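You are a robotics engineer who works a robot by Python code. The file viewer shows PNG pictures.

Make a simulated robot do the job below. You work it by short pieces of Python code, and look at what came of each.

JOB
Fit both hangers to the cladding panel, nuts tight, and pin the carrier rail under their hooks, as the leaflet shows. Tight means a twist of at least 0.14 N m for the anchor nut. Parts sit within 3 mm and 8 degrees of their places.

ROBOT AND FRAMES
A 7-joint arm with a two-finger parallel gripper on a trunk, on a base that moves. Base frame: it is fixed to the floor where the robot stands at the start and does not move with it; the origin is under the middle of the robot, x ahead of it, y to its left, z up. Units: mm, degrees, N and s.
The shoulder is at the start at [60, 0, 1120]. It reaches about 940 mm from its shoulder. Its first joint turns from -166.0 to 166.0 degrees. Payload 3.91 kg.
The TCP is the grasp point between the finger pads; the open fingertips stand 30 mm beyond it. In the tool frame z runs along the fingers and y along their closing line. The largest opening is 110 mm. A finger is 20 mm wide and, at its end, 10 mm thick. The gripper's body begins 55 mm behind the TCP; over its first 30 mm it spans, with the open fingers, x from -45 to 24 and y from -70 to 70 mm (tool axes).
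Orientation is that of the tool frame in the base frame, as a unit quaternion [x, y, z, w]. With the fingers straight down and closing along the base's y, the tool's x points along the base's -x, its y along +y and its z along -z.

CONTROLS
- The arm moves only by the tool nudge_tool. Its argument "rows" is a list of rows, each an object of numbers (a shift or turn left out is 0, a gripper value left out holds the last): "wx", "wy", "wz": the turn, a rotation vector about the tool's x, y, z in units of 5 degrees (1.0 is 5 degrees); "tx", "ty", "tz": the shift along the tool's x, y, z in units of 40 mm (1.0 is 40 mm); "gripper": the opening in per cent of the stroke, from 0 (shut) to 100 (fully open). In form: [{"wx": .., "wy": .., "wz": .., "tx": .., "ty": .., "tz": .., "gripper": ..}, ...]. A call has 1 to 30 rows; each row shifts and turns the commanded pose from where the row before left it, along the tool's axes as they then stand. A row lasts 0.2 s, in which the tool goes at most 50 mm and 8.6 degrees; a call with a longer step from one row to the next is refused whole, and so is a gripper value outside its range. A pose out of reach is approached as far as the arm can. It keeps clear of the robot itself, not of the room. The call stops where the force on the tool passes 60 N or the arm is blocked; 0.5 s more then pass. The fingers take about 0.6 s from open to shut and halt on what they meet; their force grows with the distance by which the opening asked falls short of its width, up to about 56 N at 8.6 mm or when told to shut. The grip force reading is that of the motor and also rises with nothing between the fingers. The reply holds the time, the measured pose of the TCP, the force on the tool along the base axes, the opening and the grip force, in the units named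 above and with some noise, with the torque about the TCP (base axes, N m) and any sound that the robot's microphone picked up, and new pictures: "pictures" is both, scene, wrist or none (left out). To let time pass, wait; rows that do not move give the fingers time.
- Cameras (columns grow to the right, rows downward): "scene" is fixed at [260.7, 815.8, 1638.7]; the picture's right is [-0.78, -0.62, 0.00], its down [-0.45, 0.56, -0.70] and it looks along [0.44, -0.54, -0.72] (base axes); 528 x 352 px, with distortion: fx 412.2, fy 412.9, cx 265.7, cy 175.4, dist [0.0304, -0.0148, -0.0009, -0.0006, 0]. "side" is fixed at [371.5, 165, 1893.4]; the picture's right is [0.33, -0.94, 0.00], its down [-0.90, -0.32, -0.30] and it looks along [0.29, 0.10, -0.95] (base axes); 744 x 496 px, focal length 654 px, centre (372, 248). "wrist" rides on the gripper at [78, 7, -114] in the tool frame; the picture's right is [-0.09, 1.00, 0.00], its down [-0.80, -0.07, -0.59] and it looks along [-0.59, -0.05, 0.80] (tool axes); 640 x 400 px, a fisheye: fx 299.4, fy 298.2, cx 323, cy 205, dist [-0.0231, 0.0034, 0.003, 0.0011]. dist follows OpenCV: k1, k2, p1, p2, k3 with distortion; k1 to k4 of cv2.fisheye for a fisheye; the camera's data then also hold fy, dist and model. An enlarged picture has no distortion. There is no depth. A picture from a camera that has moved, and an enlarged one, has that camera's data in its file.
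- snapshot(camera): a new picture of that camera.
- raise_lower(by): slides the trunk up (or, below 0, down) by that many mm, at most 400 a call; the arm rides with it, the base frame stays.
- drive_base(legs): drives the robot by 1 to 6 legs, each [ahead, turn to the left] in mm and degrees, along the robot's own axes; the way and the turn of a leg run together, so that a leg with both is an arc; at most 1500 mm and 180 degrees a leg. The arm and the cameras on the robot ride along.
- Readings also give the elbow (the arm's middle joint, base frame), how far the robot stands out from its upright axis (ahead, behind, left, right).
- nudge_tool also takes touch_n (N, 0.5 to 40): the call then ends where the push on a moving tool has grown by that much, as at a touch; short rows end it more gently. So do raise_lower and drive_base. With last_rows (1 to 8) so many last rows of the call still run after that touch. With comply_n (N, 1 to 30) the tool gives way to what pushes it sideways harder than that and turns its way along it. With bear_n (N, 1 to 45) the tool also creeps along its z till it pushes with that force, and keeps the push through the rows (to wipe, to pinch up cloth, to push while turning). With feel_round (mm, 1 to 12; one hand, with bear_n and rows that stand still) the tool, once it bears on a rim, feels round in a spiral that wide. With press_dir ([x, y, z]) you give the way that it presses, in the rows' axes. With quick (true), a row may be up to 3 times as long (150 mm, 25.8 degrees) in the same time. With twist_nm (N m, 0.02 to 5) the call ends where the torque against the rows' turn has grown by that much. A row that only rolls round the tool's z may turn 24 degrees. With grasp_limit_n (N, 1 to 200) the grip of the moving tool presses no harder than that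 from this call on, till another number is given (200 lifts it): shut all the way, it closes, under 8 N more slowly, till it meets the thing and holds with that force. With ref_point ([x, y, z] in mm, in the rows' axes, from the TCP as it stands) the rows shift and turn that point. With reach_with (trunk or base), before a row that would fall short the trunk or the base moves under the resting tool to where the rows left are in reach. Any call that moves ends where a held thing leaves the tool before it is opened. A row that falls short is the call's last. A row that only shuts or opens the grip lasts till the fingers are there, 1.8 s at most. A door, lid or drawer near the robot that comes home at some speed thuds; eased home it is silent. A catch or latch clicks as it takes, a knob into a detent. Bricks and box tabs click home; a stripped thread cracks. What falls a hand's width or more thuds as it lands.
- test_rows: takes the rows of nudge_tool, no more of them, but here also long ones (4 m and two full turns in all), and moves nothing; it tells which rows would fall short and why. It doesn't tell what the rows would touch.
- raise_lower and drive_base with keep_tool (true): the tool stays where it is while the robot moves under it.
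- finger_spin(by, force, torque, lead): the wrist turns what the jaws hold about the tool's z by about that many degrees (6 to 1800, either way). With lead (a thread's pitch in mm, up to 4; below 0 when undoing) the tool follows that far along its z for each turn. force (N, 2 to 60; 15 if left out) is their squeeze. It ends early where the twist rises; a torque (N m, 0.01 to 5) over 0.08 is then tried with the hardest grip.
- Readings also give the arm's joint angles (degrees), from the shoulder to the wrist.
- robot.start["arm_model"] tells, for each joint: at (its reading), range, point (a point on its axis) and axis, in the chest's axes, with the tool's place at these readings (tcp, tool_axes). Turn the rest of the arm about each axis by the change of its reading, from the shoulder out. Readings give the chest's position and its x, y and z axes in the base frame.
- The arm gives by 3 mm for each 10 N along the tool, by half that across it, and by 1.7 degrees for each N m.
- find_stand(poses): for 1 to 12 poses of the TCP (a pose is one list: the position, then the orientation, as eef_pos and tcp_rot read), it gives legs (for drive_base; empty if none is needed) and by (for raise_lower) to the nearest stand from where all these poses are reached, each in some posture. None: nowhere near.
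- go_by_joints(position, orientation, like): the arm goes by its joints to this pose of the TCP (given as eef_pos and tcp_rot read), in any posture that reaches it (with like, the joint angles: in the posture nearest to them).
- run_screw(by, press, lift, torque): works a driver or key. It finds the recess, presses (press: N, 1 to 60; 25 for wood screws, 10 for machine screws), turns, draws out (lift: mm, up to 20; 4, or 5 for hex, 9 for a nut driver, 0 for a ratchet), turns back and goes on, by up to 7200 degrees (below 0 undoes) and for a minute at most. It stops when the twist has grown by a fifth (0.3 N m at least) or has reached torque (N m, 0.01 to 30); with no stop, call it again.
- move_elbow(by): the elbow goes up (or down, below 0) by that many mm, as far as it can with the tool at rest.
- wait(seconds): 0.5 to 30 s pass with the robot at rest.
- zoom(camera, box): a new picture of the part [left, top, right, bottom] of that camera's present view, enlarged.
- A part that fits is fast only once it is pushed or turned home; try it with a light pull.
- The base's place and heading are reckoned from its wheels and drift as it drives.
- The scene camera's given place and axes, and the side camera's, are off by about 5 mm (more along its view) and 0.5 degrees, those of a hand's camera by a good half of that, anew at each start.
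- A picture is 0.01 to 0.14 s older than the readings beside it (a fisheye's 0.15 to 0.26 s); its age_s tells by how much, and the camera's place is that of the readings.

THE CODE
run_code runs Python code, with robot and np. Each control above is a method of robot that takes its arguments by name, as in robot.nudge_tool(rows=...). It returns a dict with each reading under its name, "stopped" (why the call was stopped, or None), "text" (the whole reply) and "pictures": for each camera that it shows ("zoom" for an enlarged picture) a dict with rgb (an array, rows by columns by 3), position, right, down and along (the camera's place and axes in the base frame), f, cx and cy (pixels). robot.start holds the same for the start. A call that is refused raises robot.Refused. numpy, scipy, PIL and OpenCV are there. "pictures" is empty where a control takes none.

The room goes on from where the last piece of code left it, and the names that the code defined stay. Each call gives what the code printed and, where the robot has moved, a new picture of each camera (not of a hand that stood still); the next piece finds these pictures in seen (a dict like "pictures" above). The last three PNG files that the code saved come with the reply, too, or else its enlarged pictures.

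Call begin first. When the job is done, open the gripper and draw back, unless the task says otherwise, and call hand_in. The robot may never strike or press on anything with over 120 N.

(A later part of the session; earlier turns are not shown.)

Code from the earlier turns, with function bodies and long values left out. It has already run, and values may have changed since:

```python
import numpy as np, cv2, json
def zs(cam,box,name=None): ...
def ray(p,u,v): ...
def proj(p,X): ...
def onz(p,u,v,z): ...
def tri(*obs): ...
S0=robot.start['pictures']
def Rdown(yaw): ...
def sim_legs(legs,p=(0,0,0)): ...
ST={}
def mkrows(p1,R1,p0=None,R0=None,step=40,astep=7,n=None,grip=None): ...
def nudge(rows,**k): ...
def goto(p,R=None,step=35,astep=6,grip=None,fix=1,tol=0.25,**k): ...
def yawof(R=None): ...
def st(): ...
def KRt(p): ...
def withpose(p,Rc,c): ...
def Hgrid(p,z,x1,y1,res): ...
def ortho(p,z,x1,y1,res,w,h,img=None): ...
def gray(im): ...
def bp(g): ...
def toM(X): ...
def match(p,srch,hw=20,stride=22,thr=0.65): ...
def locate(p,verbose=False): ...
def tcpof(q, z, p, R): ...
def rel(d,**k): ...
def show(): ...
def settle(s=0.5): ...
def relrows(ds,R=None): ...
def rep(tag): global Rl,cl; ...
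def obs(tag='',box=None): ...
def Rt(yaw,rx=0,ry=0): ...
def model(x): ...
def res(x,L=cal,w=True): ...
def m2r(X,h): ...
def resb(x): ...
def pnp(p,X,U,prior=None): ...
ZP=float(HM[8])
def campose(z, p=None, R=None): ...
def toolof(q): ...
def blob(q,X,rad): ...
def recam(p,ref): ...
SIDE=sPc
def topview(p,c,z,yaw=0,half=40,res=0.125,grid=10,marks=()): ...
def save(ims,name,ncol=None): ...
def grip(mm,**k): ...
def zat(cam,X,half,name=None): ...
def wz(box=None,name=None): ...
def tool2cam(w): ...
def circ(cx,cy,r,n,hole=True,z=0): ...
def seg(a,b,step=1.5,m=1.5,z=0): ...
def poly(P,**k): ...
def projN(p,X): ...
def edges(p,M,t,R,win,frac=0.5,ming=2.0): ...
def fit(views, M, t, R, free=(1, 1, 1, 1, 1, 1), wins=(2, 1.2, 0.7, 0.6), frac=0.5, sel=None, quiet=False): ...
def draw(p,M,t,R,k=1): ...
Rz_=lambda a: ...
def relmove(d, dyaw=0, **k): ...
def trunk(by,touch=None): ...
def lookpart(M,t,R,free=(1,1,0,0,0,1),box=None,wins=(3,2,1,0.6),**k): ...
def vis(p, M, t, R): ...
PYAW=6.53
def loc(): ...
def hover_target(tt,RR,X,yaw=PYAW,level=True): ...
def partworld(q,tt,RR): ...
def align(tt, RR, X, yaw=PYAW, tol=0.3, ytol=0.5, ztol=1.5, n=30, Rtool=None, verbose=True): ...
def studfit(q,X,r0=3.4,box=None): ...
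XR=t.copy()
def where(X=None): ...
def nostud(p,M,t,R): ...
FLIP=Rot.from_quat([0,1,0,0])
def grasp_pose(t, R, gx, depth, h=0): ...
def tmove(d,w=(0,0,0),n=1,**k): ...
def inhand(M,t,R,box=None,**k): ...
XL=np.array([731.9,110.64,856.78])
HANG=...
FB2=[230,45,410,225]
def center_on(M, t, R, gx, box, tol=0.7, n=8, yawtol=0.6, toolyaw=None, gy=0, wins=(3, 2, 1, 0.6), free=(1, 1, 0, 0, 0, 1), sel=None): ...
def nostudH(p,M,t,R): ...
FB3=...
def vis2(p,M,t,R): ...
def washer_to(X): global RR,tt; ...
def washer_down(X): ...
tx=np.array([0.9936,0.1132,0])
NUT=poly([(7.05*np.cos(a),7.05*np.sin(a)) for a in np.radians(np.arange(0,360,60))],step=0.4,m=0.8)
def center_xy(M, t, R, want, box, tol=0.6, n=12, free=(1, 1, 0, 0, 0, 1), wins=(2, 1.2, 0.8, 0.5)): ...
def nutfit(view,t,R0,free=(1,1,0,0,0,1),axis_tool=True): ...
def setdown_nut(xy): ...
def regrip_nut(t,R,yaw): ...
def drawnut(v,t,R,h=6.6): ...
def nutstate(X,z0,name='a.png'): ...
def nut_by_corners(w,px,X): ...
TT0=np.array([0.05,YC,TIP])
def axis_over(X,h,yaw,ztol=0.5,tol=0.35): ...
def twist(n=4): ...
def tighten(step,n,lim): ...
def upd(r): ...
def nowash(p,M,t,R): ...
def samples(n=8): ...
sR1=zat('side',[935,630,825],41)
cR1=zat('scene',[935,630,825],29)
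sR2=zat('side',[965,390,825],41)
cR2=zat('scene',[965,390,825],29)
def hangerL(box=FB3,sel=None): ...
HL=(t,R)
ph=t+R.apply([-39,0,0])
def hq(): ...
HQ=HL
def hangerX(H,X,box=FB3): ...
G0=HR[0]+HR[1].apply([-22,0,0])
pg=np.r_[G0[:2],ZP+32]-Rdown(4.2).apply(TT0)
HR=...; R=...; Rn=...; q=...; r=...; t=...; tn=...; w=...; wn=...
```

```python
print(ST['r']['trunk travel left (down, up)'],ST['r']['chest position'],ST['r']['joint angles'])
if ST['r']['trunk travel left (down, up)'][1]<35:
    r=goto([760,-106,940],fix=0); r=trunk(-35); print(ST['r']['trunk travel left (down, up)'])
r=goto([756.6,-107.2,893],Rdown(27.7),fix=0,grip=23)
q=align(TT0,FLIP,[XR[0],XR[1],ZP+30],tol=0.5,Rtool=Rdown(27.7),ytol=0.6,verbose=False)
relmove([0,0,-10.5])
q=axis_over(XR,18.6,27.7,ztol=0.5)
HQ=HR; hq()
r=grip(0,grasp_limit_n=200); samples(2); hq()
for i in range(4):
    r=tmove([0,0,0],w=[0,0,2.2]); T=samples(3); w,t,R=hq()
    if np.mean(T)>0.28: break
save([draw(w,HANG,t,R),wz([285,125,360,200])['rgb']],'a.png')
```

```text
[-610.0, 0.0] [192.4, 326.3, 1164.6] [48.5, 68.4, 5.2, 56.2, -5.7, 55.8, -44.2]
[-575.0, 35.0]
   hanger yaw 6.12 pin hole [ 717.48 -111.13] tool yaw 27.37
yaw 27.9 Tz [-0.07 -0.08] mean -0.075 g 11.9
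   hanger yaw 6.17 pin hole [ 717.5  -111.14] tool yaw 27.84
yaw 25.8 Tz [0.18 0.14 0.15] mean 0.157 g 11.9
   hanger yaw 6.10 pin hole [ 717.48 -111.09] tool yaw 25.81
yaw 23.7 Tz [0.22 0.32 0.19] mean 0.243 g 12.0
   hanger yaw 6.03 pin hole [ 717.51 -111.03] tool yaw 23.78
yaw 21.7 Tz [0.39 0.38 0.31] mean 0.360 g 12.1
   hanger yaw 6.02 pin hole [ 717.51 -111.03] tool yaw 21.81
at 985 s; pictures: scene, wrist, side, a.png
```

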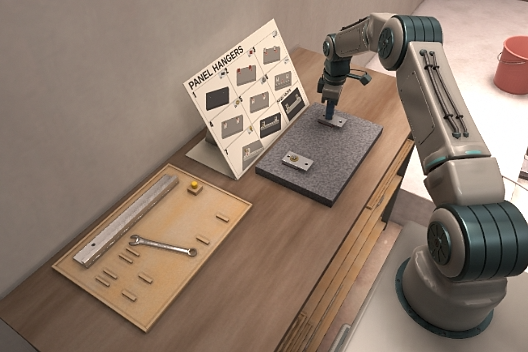

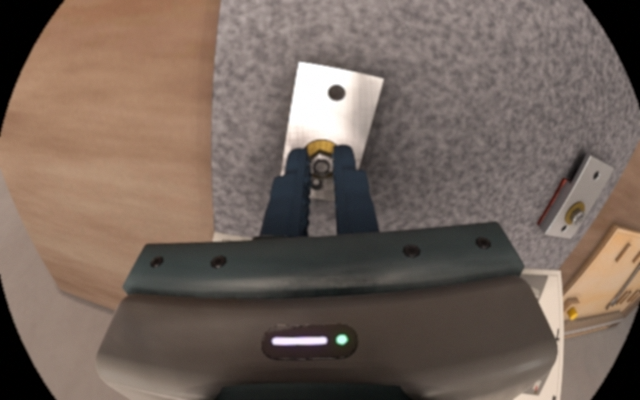

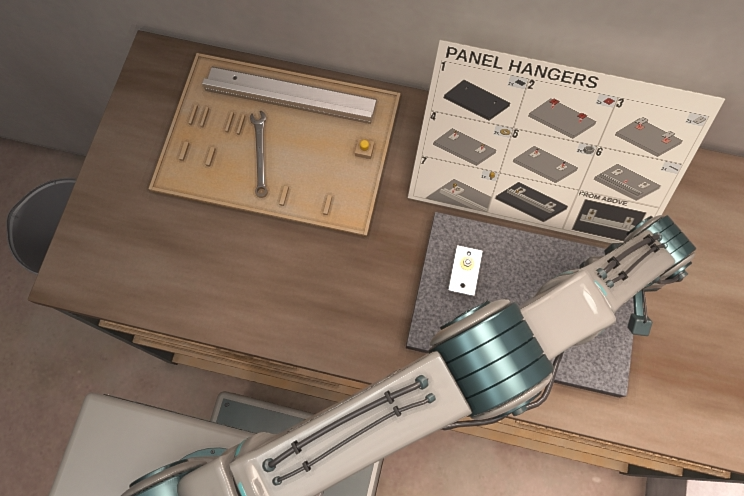

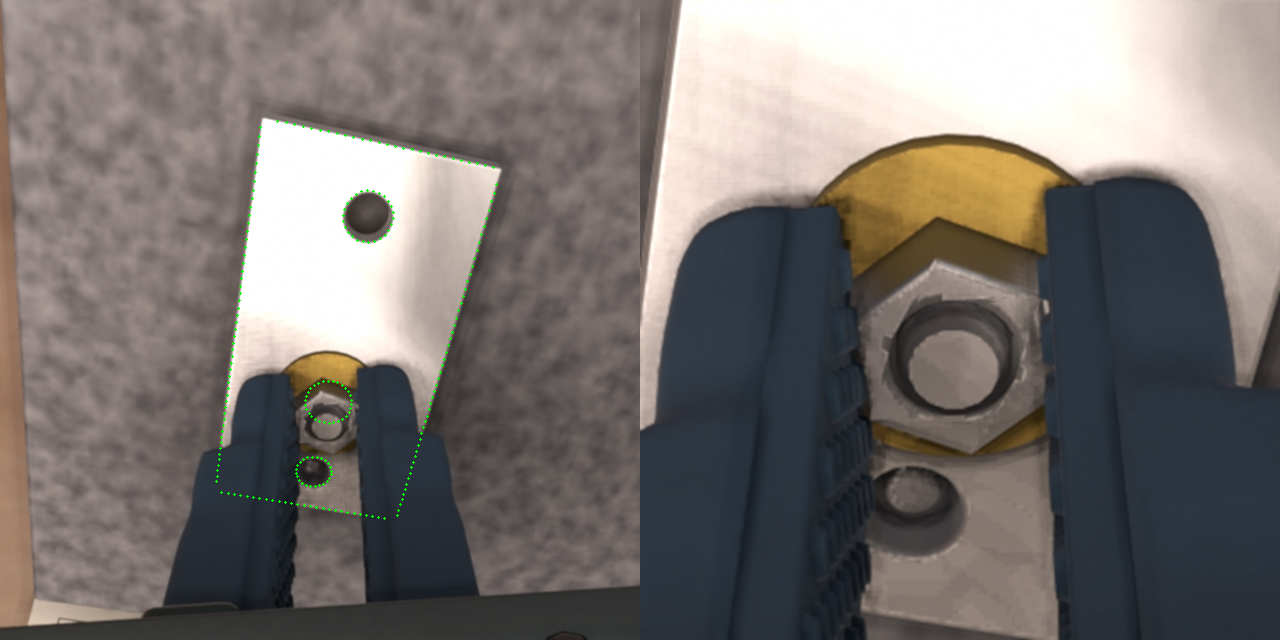

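```python
r=grip(26); r=trunk(16); r=goto([750,-100,930],Rdown(6.5),fix=0)
RL={'flangeL':((sR1,259,177),(cR1,143,246)),'upfarL':((sR1,213,244),(cR1,194,267)),'upnearL':((sR1,203,274),(cR1,215,279)),'seamL':((sR1,215,304),(cR1,230,302)),'botL':((sR1,220,318),(cR1,235,314)),'hole':((sR1,398,241),(cR1,267,168)),
'flangeR':((sR2,491,230),(cR2,283,128)),'upfarR':((sR2,465,301),(cR2,340,133)),'upnearR':((sR2,459,332),(cR2,357,142)),'seamR':((sR2,460,360),(cR2,363,170)),'botR':((sR2,459,374),(cR2,364,183))}
RP={k:tri(*v) for k,v in RL.items()}
d=RP['upnearL'][0]-RP['upnearR'][0]; ryaw=np.degrees(np.arctan2(d[1],d[0]))-90; print(ryaw)
for k,(X,e) in RP.items(): print(k,X,Rz_(-ryaw).apply(X-RP['hole'][0]),e)
zs('side',[485,165,580,230],'b.png')
save([topview(sR1,RP['hole'][0],819.3,ryaw,half=50,res=0.15),topview(cR1,RP['hole'][0],819.3,ryaw,half=50,res=0.15)],'a.png')
```

```text
6.873714105039284
flangeL [949.87 676.33 818.73] [13.18 49.2  -1.15] [0.14, 0.14]
upfarL [914.92 672.35 834.21] [-21.99  49.43  14.33] [0.23, 0.23]
upnearL [903.93 670.62 834.89] [-33.11  49.02  15.01] [0.24, 0.24]
seamL [903.04 670.24 819.56] [-34.04  48.76  -0.32] [0.2, 0.2]
botL [903.09 670.69 811.55] [-33.94  49.19  -8.32] [0.01, 0.01]
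hole [942.67 625.91 819.88] [0. 0. 0.] [0.1, 0.1]
flangeR [987.79 360.46 818.8 ] [  13.02 -268.94   -1.08] [0.1, 0.1]
upfarR [951.64 356.19 836.19] [ -23.37 -268.85   16.32] [0.79, 0.79]
upnearR [942.02 354.71 835.26] [ -33.11 -269.18   15.39] [0.47, 0.47]
seamR [942.6  354.54 816.79] [ -32.55 -269.41   -3.09] [0.69, 0.69]
botR [942.89 354.96 808.09] [ -32.21 -269.03  -11.79] [0.31, 0.31]
at 988 s; pictures: scene, wrist, side, b.png, a.png
```

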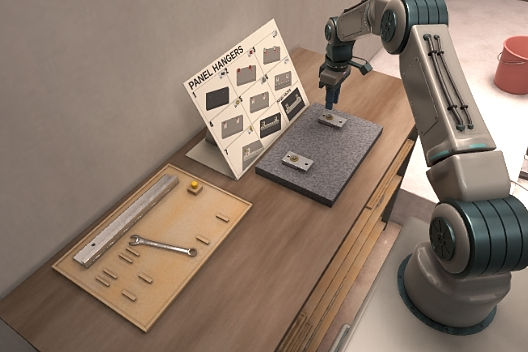

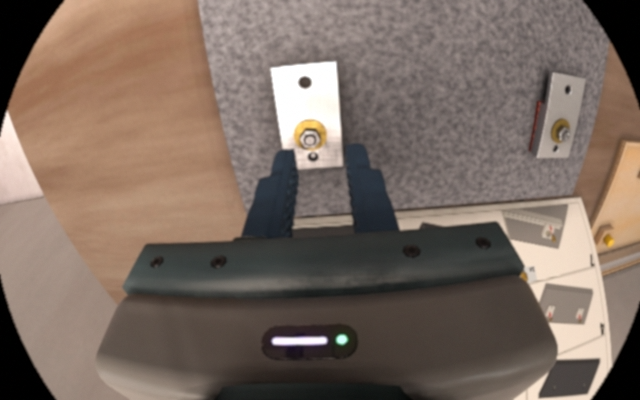

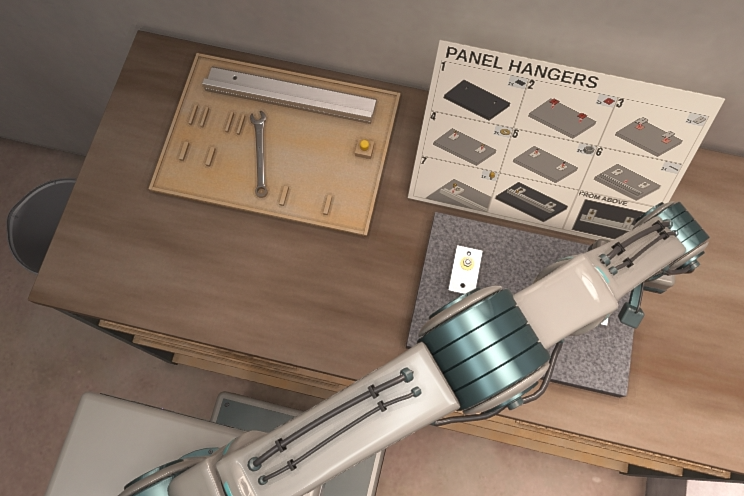

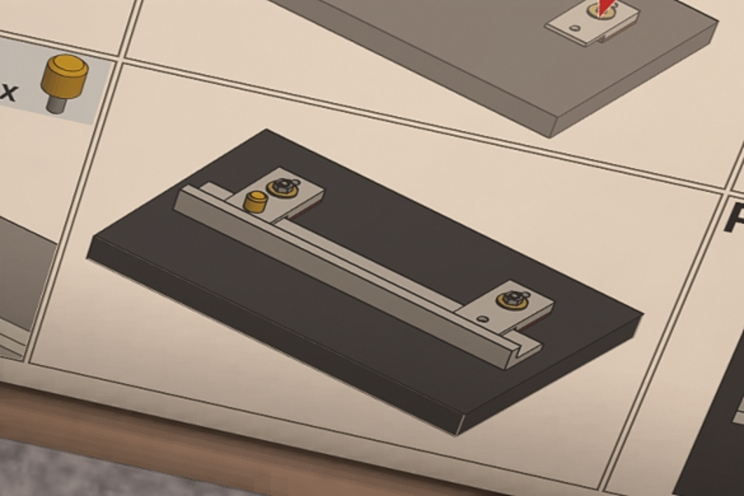

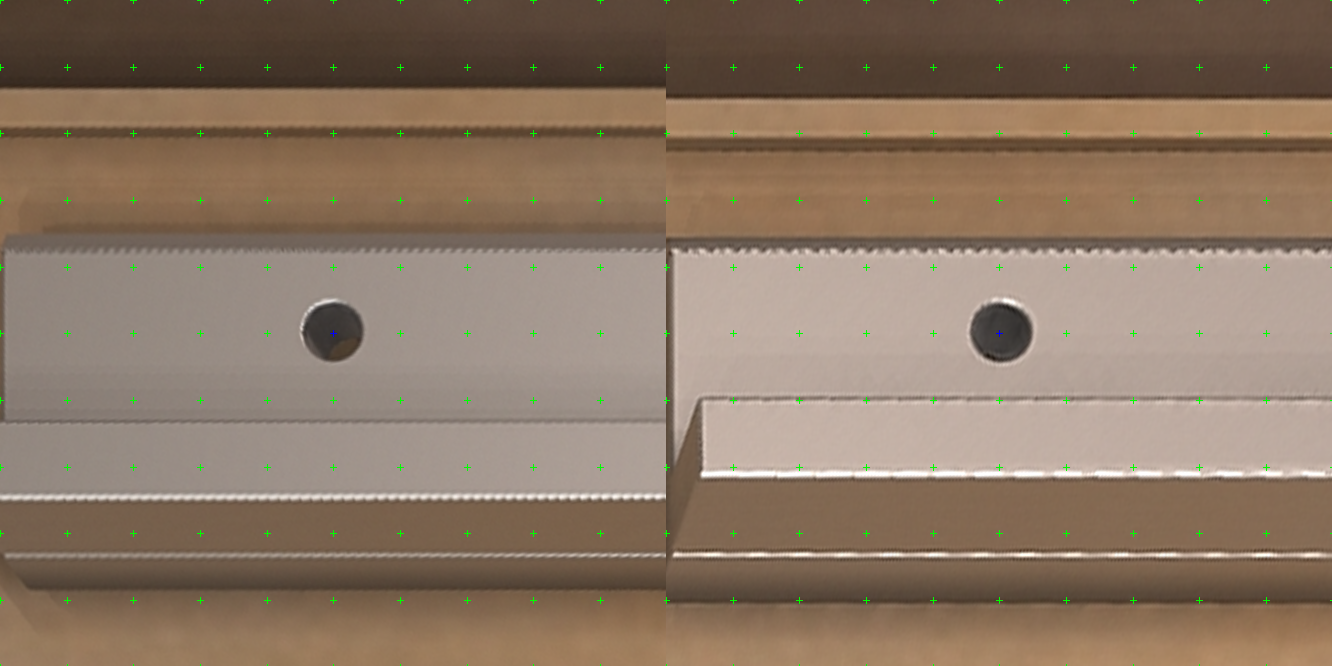

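```python
zz=zs('side',[0,100,150,200],'a.png'); zz=recam(zz,SIDE)
trayx=lambda X: X@tx
sd=recam(S0['side'],SIDE)
for uv in [(138,31),(400,88),(743,163)]: print('table back edge',trayx(onz(sd,*uv,806.4)))
for uv in [(0,146),(40,157),(80,168)]: print('wall foot',trayx(onz(sd,*uv,0)))
G=RP['hole'][0]+Rz_(ryaw).apply([-27.5,-110,0]); print(G,trayx(G))
for yw in (96.9,-83.1):
    pg=np.r_[G[:2],819.5+3+29]
    p1=np.array([780,450,950.])
    print(yw,robot.test_rows(rows=mkrows(p1,Rdown(yw),step=100,astep=20)+mkrows(pg+[0,0,70],Rdown(yw),p0=p1,R0=Rdown(yw),step=50)+mkrows(pg,Rdown(yw),p0=pg+[0,0,70],R0=Rdown(yw)))['text'])
```

```text
table back edge 1072.785437580387
table back edge 1064.7178665560102
table back edge 1054.0635890706028
wall foot 1062.1668632842418
wall foot 1054.7033340110083
wall foot 1047.3198860707876
[928.53 513.41 819.88] 980.710337222713
96.9 every row is in reach
-83.1 every row is in reach
at 988 s; pictures: scene, wrist, side, a.png
```

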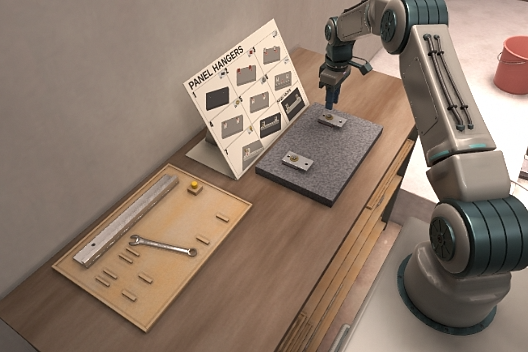

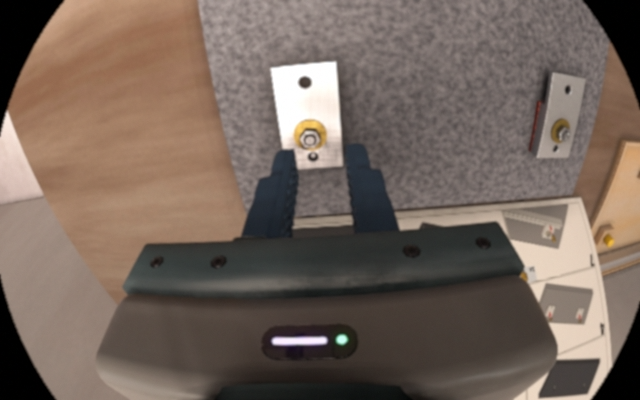

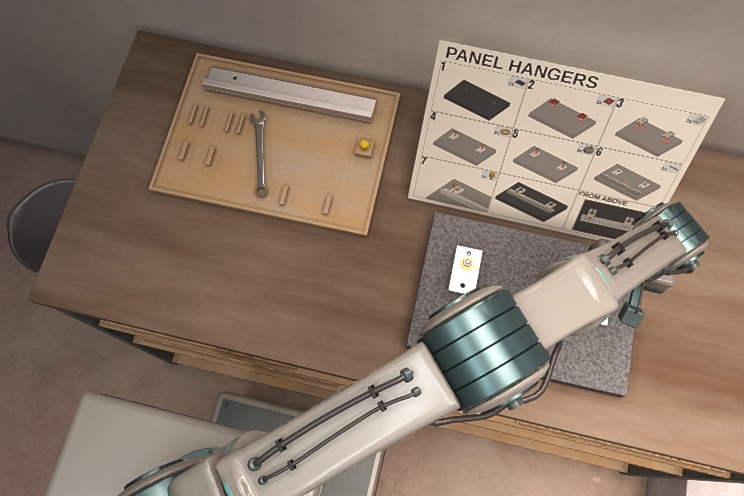

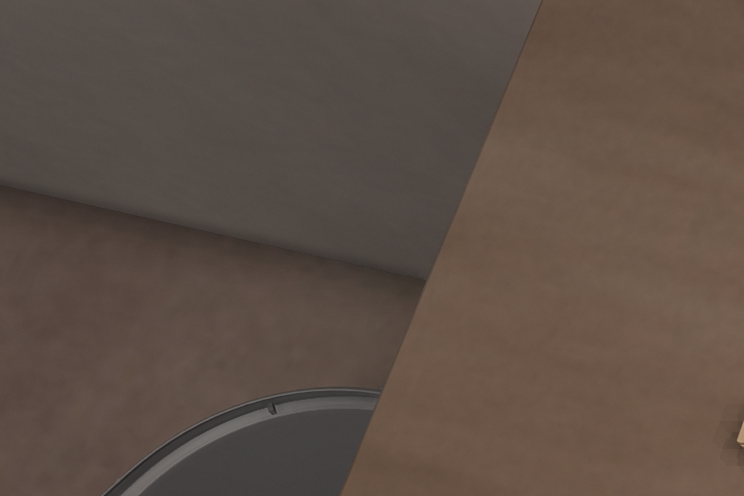

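```python
for uv in [(0,185),(425,279)]: X=onz(zz,*uv,0); print('wall foot',X,trayx(X))
for p_,uv in [(sR1,(35,0)),(sR1,(743,148)),(sR2,(0,8)),(sR2,(743,162))]: X=onz(p_,*uv,806.4); print('back edge',X,trayx(X))
r=goto([760,400,960],Rdown(6.5),fix=0); r=goto([800,500,950],Rdown(96.9),fix=0); settle()
c=zat('scene',ST['p']+[0,0,70],70); s_=zat('side',ST['p']+[0,0,70],80)
ims=[]
for v in (c,s_):
    im=v['rgb'].copy()
    for zt in (-55,-85):
        P4=[proj(v,ST['p']+ST['R'].apply([x,y,zt])) for x,y in ((24,70),(24,-70),(-45,-70),(-45,70))]
        cv2.polylines(im,[np.int32(np.round(P4))],True,(0,255,0),1)
    ims.append(cv2.resize(im,None,fx=1.3,fy=1.3))
save(ims,'a.png'); st()
```

```text
wall foot [ 915.28 1604.37    0.  ] 1091.0375327300233
wall foot [ 947.09 1315.33    0.  ] 1089.9283899205916
back edge [992.24 776.29 806.4 ] 1073.7654348121173
back edge [1017.38  542.1   806.4 ] 1072.237792675493
back edge [1017.68  535.71  806.4 ] 1071.8051835015822
back edge [1043.83  296.46  806.4 ] 1070.708328507894
p [802.1 500.3 950.9] yaw 96.81 z [ -0.15  -0.17 -57.3 ] F [-0.4, -0.4, 0.3] T [0.0, -0.04, 0.01] g 26.0 0.2 J [5.8, 49.7, 25.8, 88.7, -26.7, 47.9, -61.0]
at 996 s; pictures: scene, wrist, side, a.png
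```

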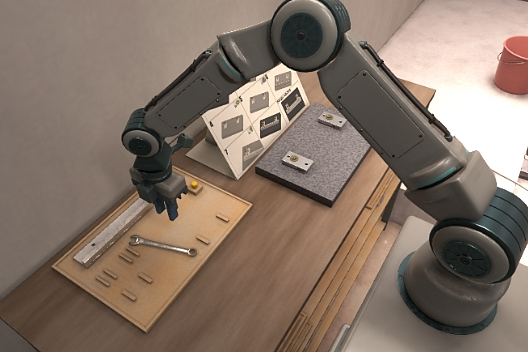

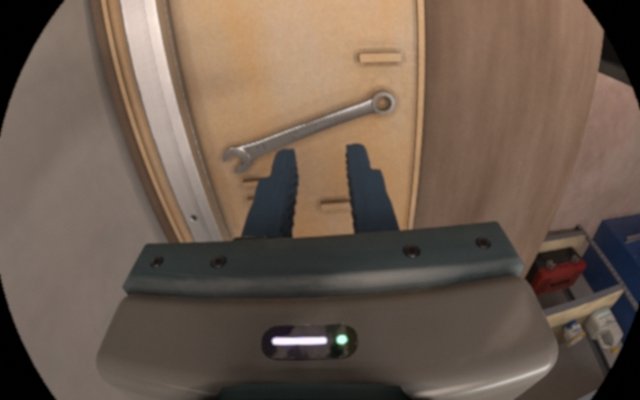

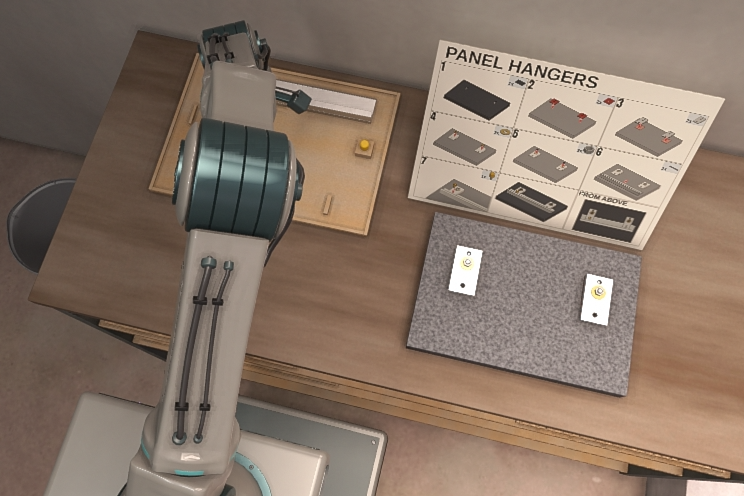

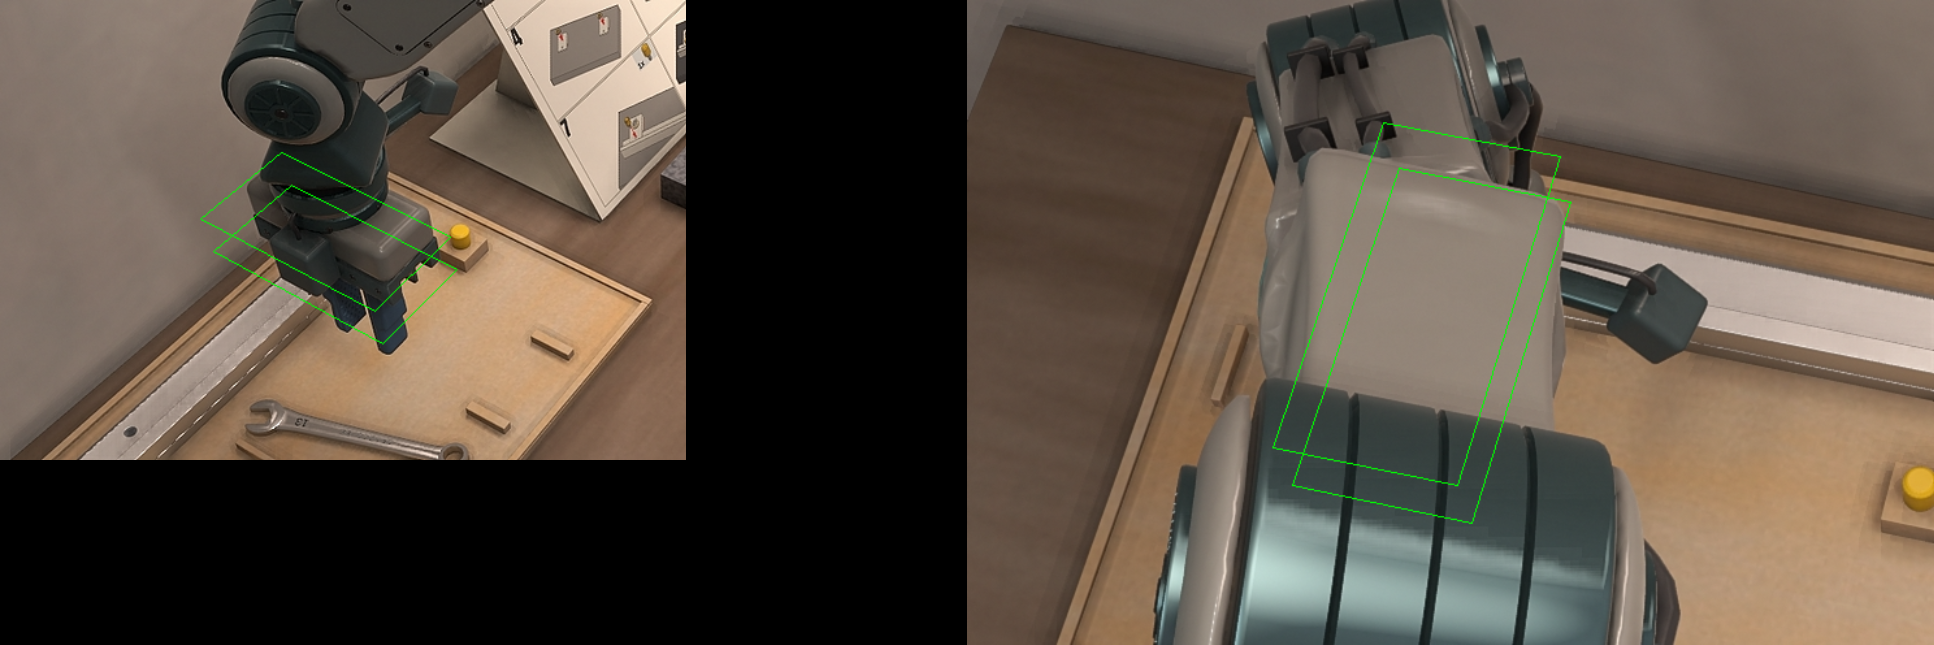

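```python
ZU=15.6
UP=poly([(-33.2,-269),(-21.8,-269),(-21.8,49.1),(-33.2,49.1)],step=2.0,m=1.5,z=ZU)
ENDL=np.vstack([seg((12,49.1),(-21,49.1),step=1),seg((-21.8,49.1),(-33.2,49.1),step=0.7,z=ZU)])
ENDR=np.vstack([seg((-21,-269),(12,-269),step=1),seg((-33.2,-269),(-21.8,-269),step=0.7,z=ZU)])
RAIL=np.vstack([UP,ENDL,ENDR,circ(0,0,4.6,30),seg((12.3,-269),(12.3,49.1),step=3)])
tr,Rr=fit([sR1,cR1,sR2,cR2],RAIL,[942.7,625.9,819.5],Rz_(6.87),wins=(1.5,1,0.6))
save([draw(sR1,RAIL,tr,Rr),draw(cR1,RAIL,tr,Rr)],'b.png')
ryaw=Rr.as_euler('ZYX',degrees=True)[0]
G=tr+Rr.apply([-27.5,-110,ZU])+[1.0,1.5,0]
Rg=Rdown(ryaw+90); pg=G+[0,0,12]-Rg.apply(TT0)
r=goto(pg+[-10,0,50],Rg,fix=0,grip=25); r=goto(pg,Rg,fix=0,step=15); settle(); st()
w=wz([225,20,415,230])
def nofing(p,M,t,R):
    pt,Rt_=toolof(p); X=Rt_.inv().apply(R.apply(M[:,:3])+t-pt); return (X[:,0]>-50)
t,R=fit([w],UP,tr+[1,1.5,0],Rz_(ryaw),free=(1,0,0,0,0,1),wins=(3,2,1,0.6),sel=nofing)
p,Rt_=toolof(w); print('grip point in tool',Rt_.inv().apply(t+R.apply([-27.5,-110,ZU])-p),yawof(Rt_)-90)
save([draw(w,UP,t,R),zat('scene',G+[0,0,30],45)['rgb']],'a.png')
```

```text
fit n 1043 med 0.145 t [942.25 625.91 819.85] yaw,pitch,roll [ 7.03 -0.24  0.18]
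p [929.6 518.7 874. ] yaw 96.73 z [  0.25  -0.07 -57.3 ] F [-0.2, 0.4, 0.8] T [0.03, 0.0, -0.01] g 25.2 0.1 J [-1.1, 75.9, 24.4, 44.3, -26.7, 63.6, -71.3] 
fit n 129 med 0.212 t [944.13 627.41 819.85] yaw,pitch,roll [6.64 0.   0.  ]
grip point in tool [ 3.4   0.31 39.53] 6.859193150985348
at 999 s; pictures: scene, wrist, side, b.png, a.png
```

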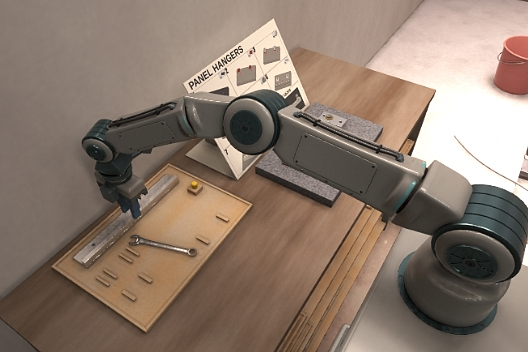

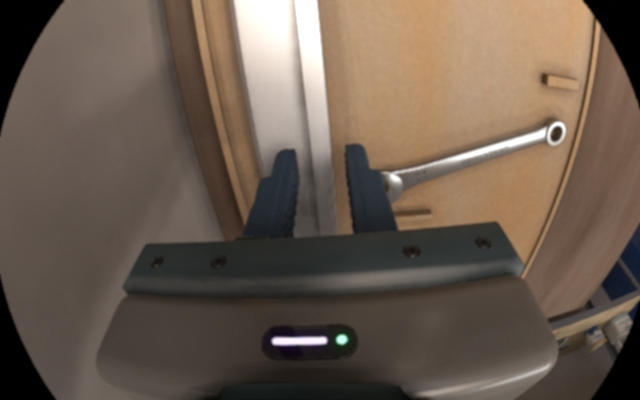

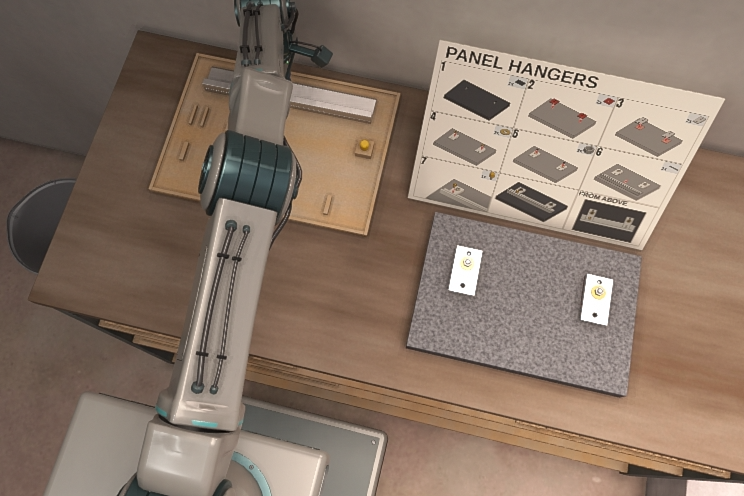

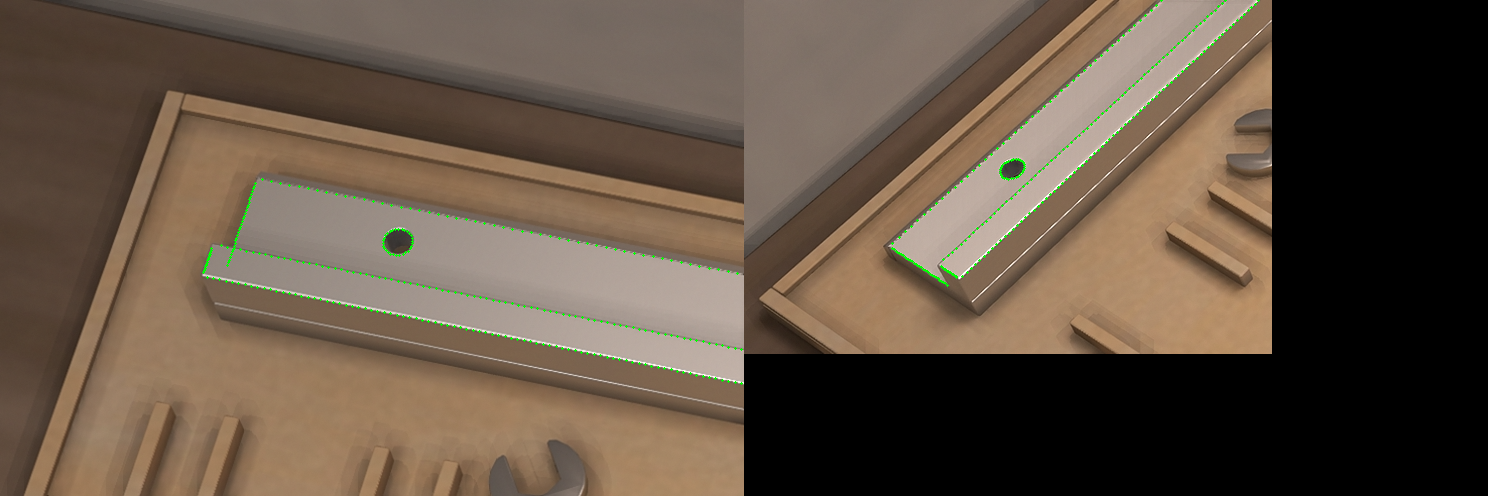

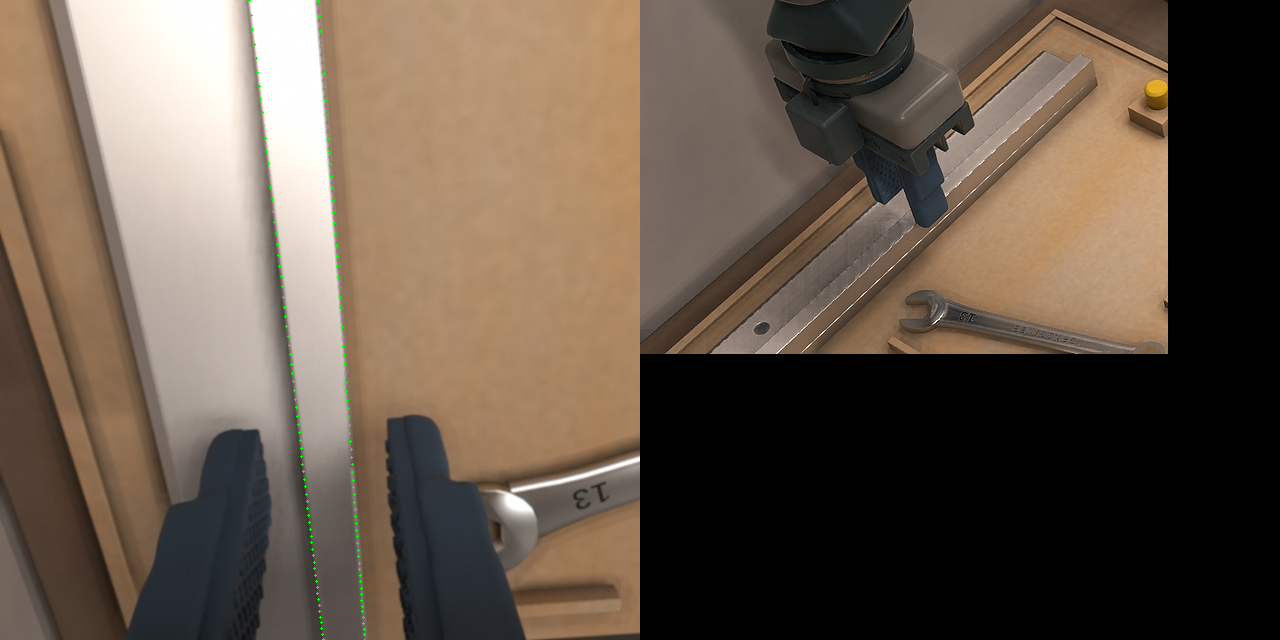

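```python
tmove([3.2,-0.3,0])
r=trunk(-24,touch=4); settle(); st()
r=grip(0,grasp_limit_n=200); settle(); st()
r=trunk(15); T,F=twist(4); print(T,F); st()
def railviews(X):
    return [zat('side',X,41),zat('scene',X,29)]
cA_=zat('scene',tr+[0,0,15],29); cB_=zat('scene',tr+Rr.apply([0,-230,15]),29); sB_=zat('side',tr+Rr.apply([0,-230,15]),41); sA_=zat('side',tr+[0,0,15],41)
t,R=fit([cA_,cB_,sB_,sA_],RAIL,tr+[0,0,14.5],Rr,wins=(2.5,1.5,1,0.6))
save([draw(cA_,RAIL,t,R),draw(cB_,RAIL,t,R),draw(sA_,RAIL,t,R),draw(sB_,RAIL,t,R)],'a.png',2)
```

```text
p [927.6 515.4 852.3] yaw 96.73 z [  0.25  -0.07 -57.3 ] F [0.3, 0.2, -0.9] T [-0.03, -0.01, 0.01] g 25.2 0.2 J [-0.6, 75.8, 24.9, 44.9, -27.3, 63.3, -71.1] 
p [927.7 515.4 852.3] yaw 96.73 z [  0.25  -0.07 -57.3 ] F [0.0, -0.2, 1.1] T [0.0, 0.06, 0.0] g 11.7 55.4 J [-0.6, 75.9, 24.9, 44.8, -27.3, 63.3, -71.1] 
[0.01 0.08 0.01] [-0.07  0.18 -5.88]
p [927.9 514.8 865.6] yaw 96.89 z [  0.09  -0.08 -57.3 ] F [-0.3, 0.1, -5.8] T [0.02, 0.04, 0.02] g 11.7 55.8 J [-0.7, 75.6, 24.7, 44.8, -27.0, 63.6, -71.3] 
fit n 953 med 0.192 t [941.25 625.85 834.09] yaw,pitch,roll [7.04 0.04 0.16]
at 1006 s; pictures: scene, wrist, side, a.png
```

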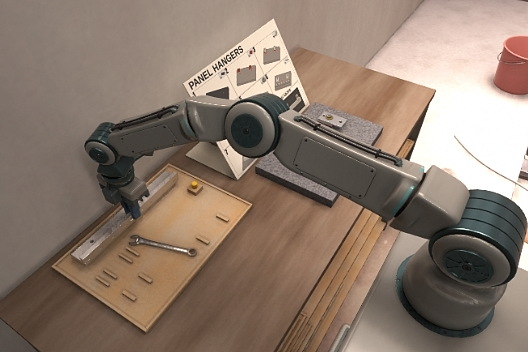

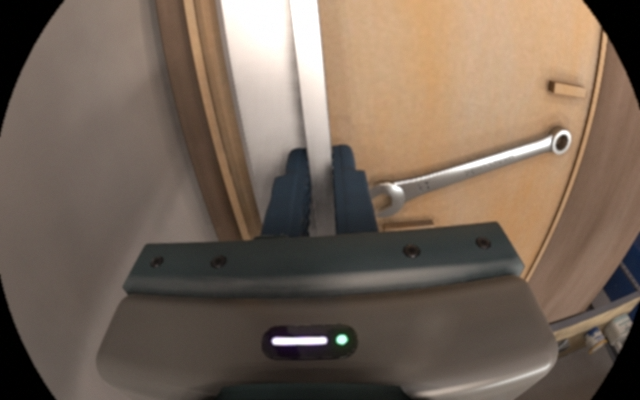

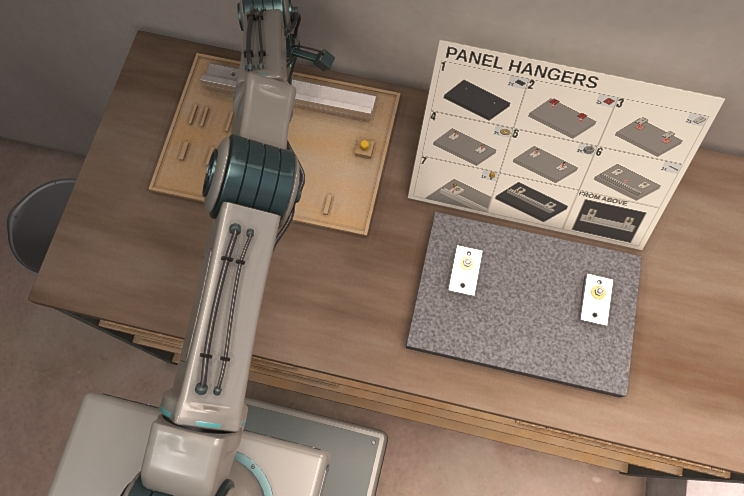

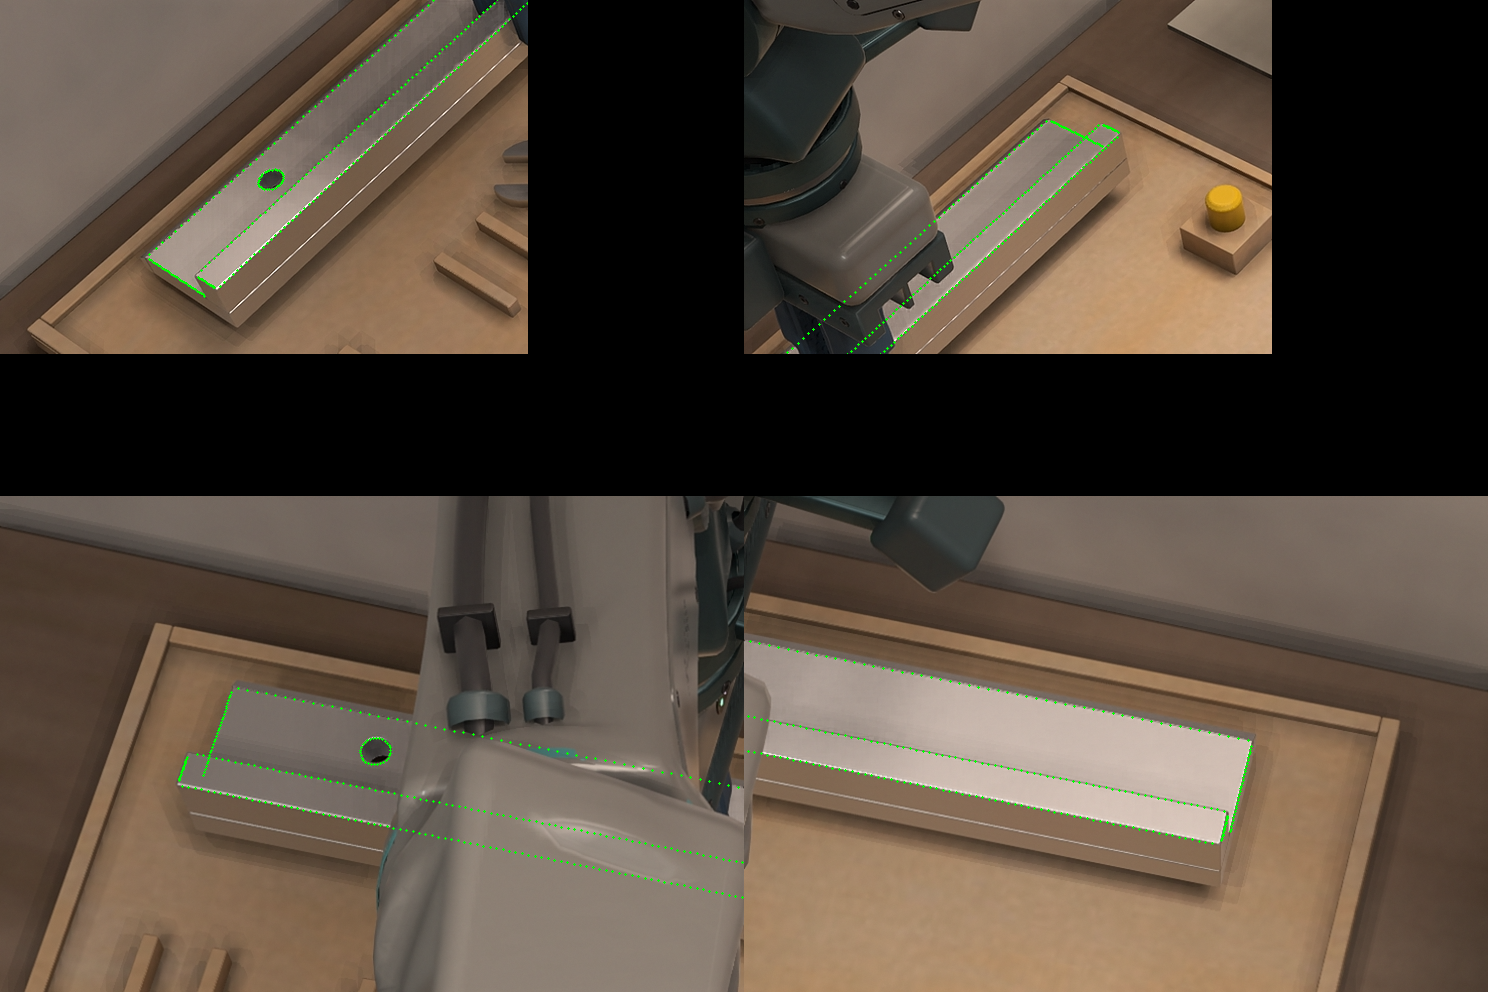

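```python
pR,RR_=ST['p']+np.array([-1.0,-1.5,0.0]),ST['R']
tt=RR_.inv().apply(t-pR); RR=RR_.inv()*R; print(tt,RR.as_euler('ZYX',degrees=True))
PH=np.array([692.98,106.28]); RYAW=6.5
r=goto([920,514,935],fix=0,step=15)
r=goto([680,490,935],fix=0,step=20)
X0=np.r_[PH-39*tx[:2],ZP+9+25]
p,Rtool=hover_target(tt,RR,X0,yaw=RYAW)
r=goto(np.r_[p[:2],935],Rtool,fix=0,step=20); r=goto(p,Rtool,fix=0,step=12)
q=loc(); t0,R0=partworld(q,tt,RR); print(t0,R0.as_euler('ZYX',degrees=True),q['n'])
def railfit(t0,R0,free=(1,1,1,1,1,1),hide=False,wins=(2.5,1.5,1,0.6)):
    V_=[zat('scene',t0+R0.apply([0,0,5]),29),zat('scene',t0+R0.apply([0,-230,5]),29),zat('side',t0+R0.apply([0,0,5]),41),zat('side',t0+R0.apply([0,-230,5]),41)]
    def s(p,M,t,R):
        ok=(M[:,1]>-50)|(M[:,1]<-190)
        ok&=~((M[:,2]==0)&(M[:,0]<-9))
        if hide: ok&=~((M[:,2]==0)&(((M[:,1]<30)&(M[:,1]>-35))|((M[:,1]<-190)&(M[:,1]>-255))))
        return ok
    t,R=fit(V_,RAIL,t0,R0,free=free,wins=wins,sel=s)
    save([draw(v,RAIL,t,R) for v in V_],'a.png',2); return t,R
t,R=railfit(t0,R0); st()
```

```text
[-110.06  -27.72   31.38] [ -90.15   -0.11 -179.75]
[654.8  103.17 864.72] [6.61 0.13 0.29] 195
fit n 563 med 0.216 t [654.14 101.11 863.74] yaw,pitch,roll [6.51 0.41 0.28]
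p [639.5 -10.4 895.9] yaw 96.49 z [ -0.08  -0.09 -57.3 ] F [0.0, -0.4, -5.6] T [0.01, 0.1, 0.02] g 11.7 56.2 J [65.5, 48.5, 24.8, 102.1, -31.9, 36.6, -112.7]
at 1018 s; pictures: scene, wrist, side, a.png
```

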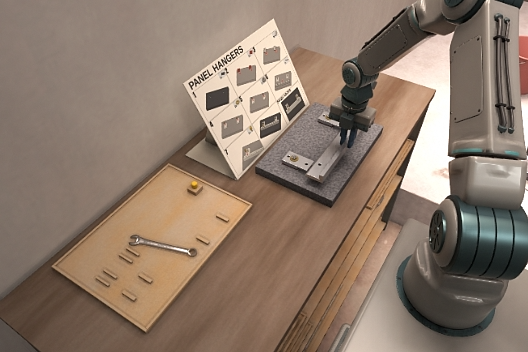

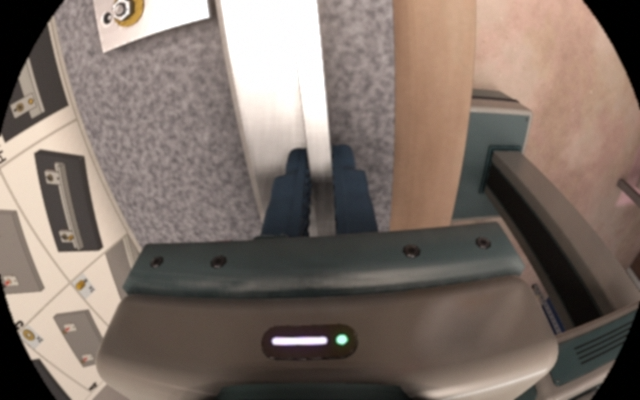

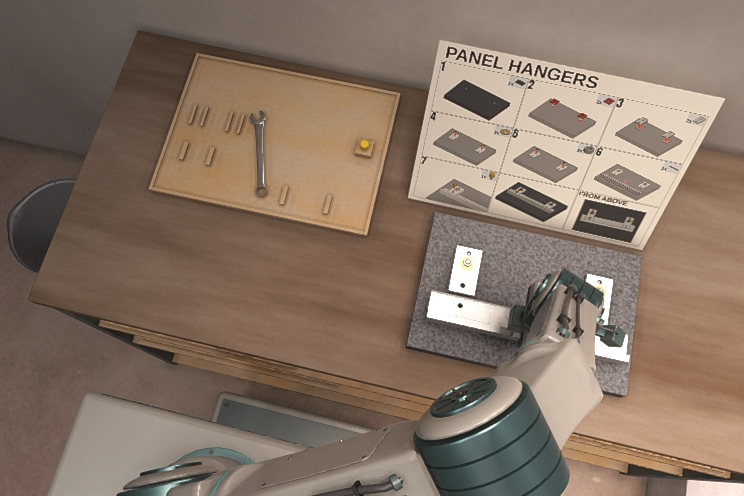

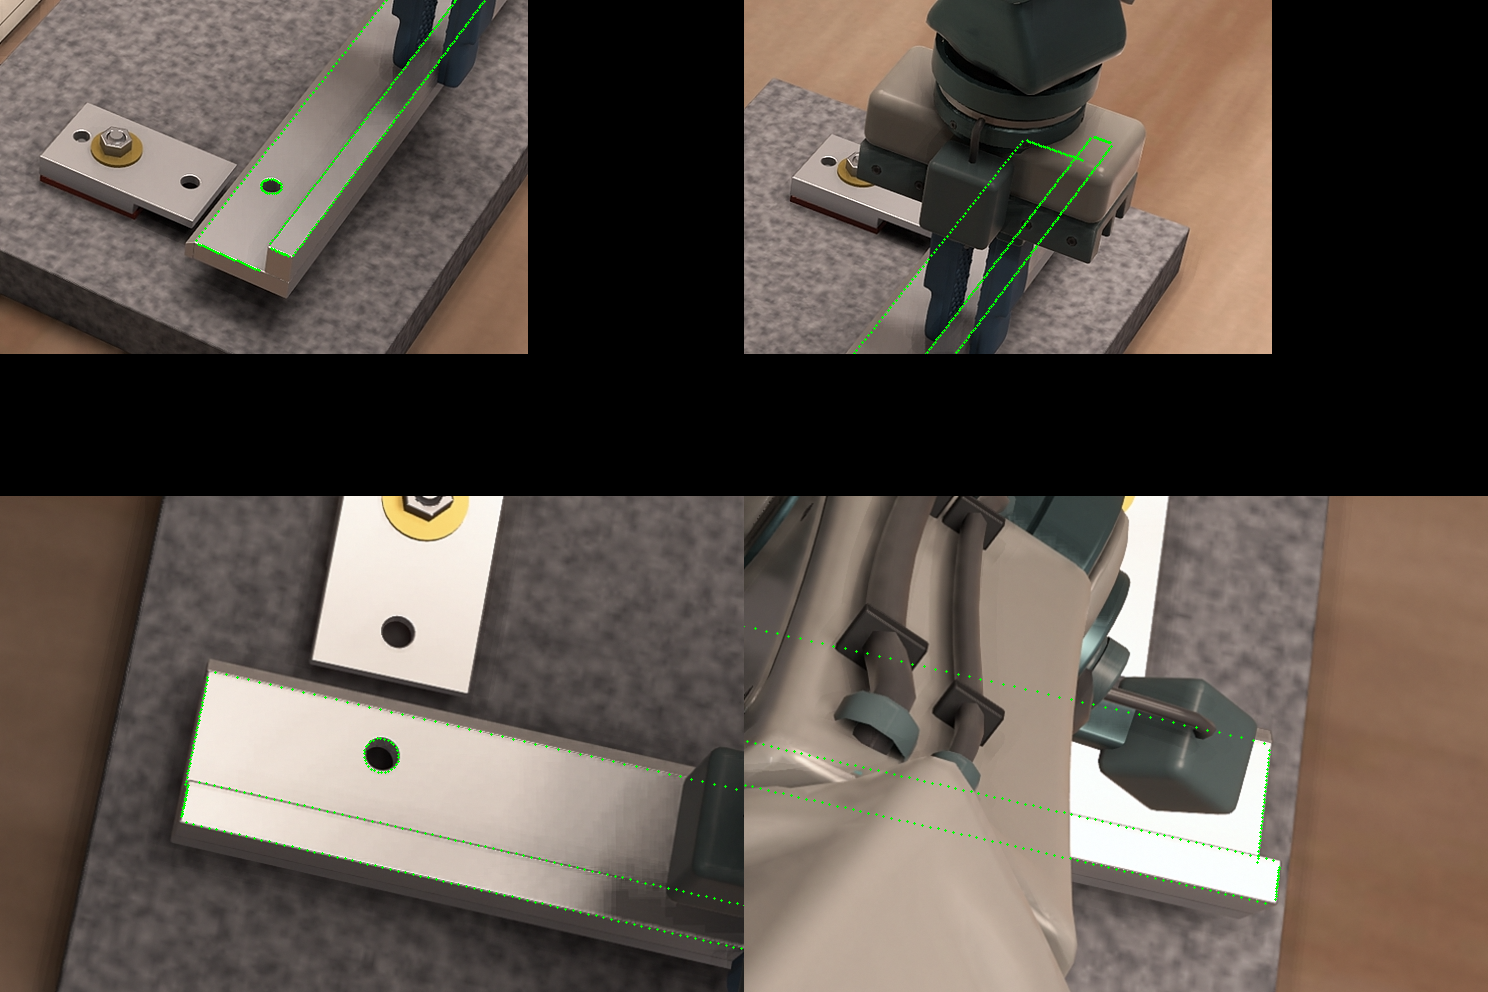

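```python
r=trunk(-18); r=trunk(-12,touch=6); settle(); st(); print(ST['r']['mean force'])
r=grip(18); settle(); st()
t,R=railfit([654.1,101.1,ZP+9],Rz_(6.5),wins=(1.5,1,0.6)); print('flange top above panel',t[2]-ZP)
```

```text
STOP: the force on the tool changed by as much as was asked; the commanded pose is now the measured one
p [638.8 -11.5 872.4] yaw 96.49 z [ -0.15  -0.17 -57.3 ] F [0.0, -0.4, -5.4] T [-0.03, 0.09, 0.02] g 11.7 55.9 J [65.7, 48.6, 25.1, 102.0, -32.4, 36.7, -112.4] 
[-0.39, -0.06, -5.39]
p [640.2 -11.  872.5] yaw 96.49 z [ -0.15  -0.17 -57.3 ] F [0.4, 0.6, 0.5] T [-0.02, -0.03, 0.0] g 17.5 0.0 J [65.6, 48.7, 25.0, 101.9, -32.4, 36.7, -112.4] 
fit n 565 med 0.215 t [654.43 100.52 840.28] yaw,pitch,roll [6.56 0.06 0.06]
flange top above panel 8.852227497633635
at 1022 s; pictures: scene, wrist, side, a.png
```

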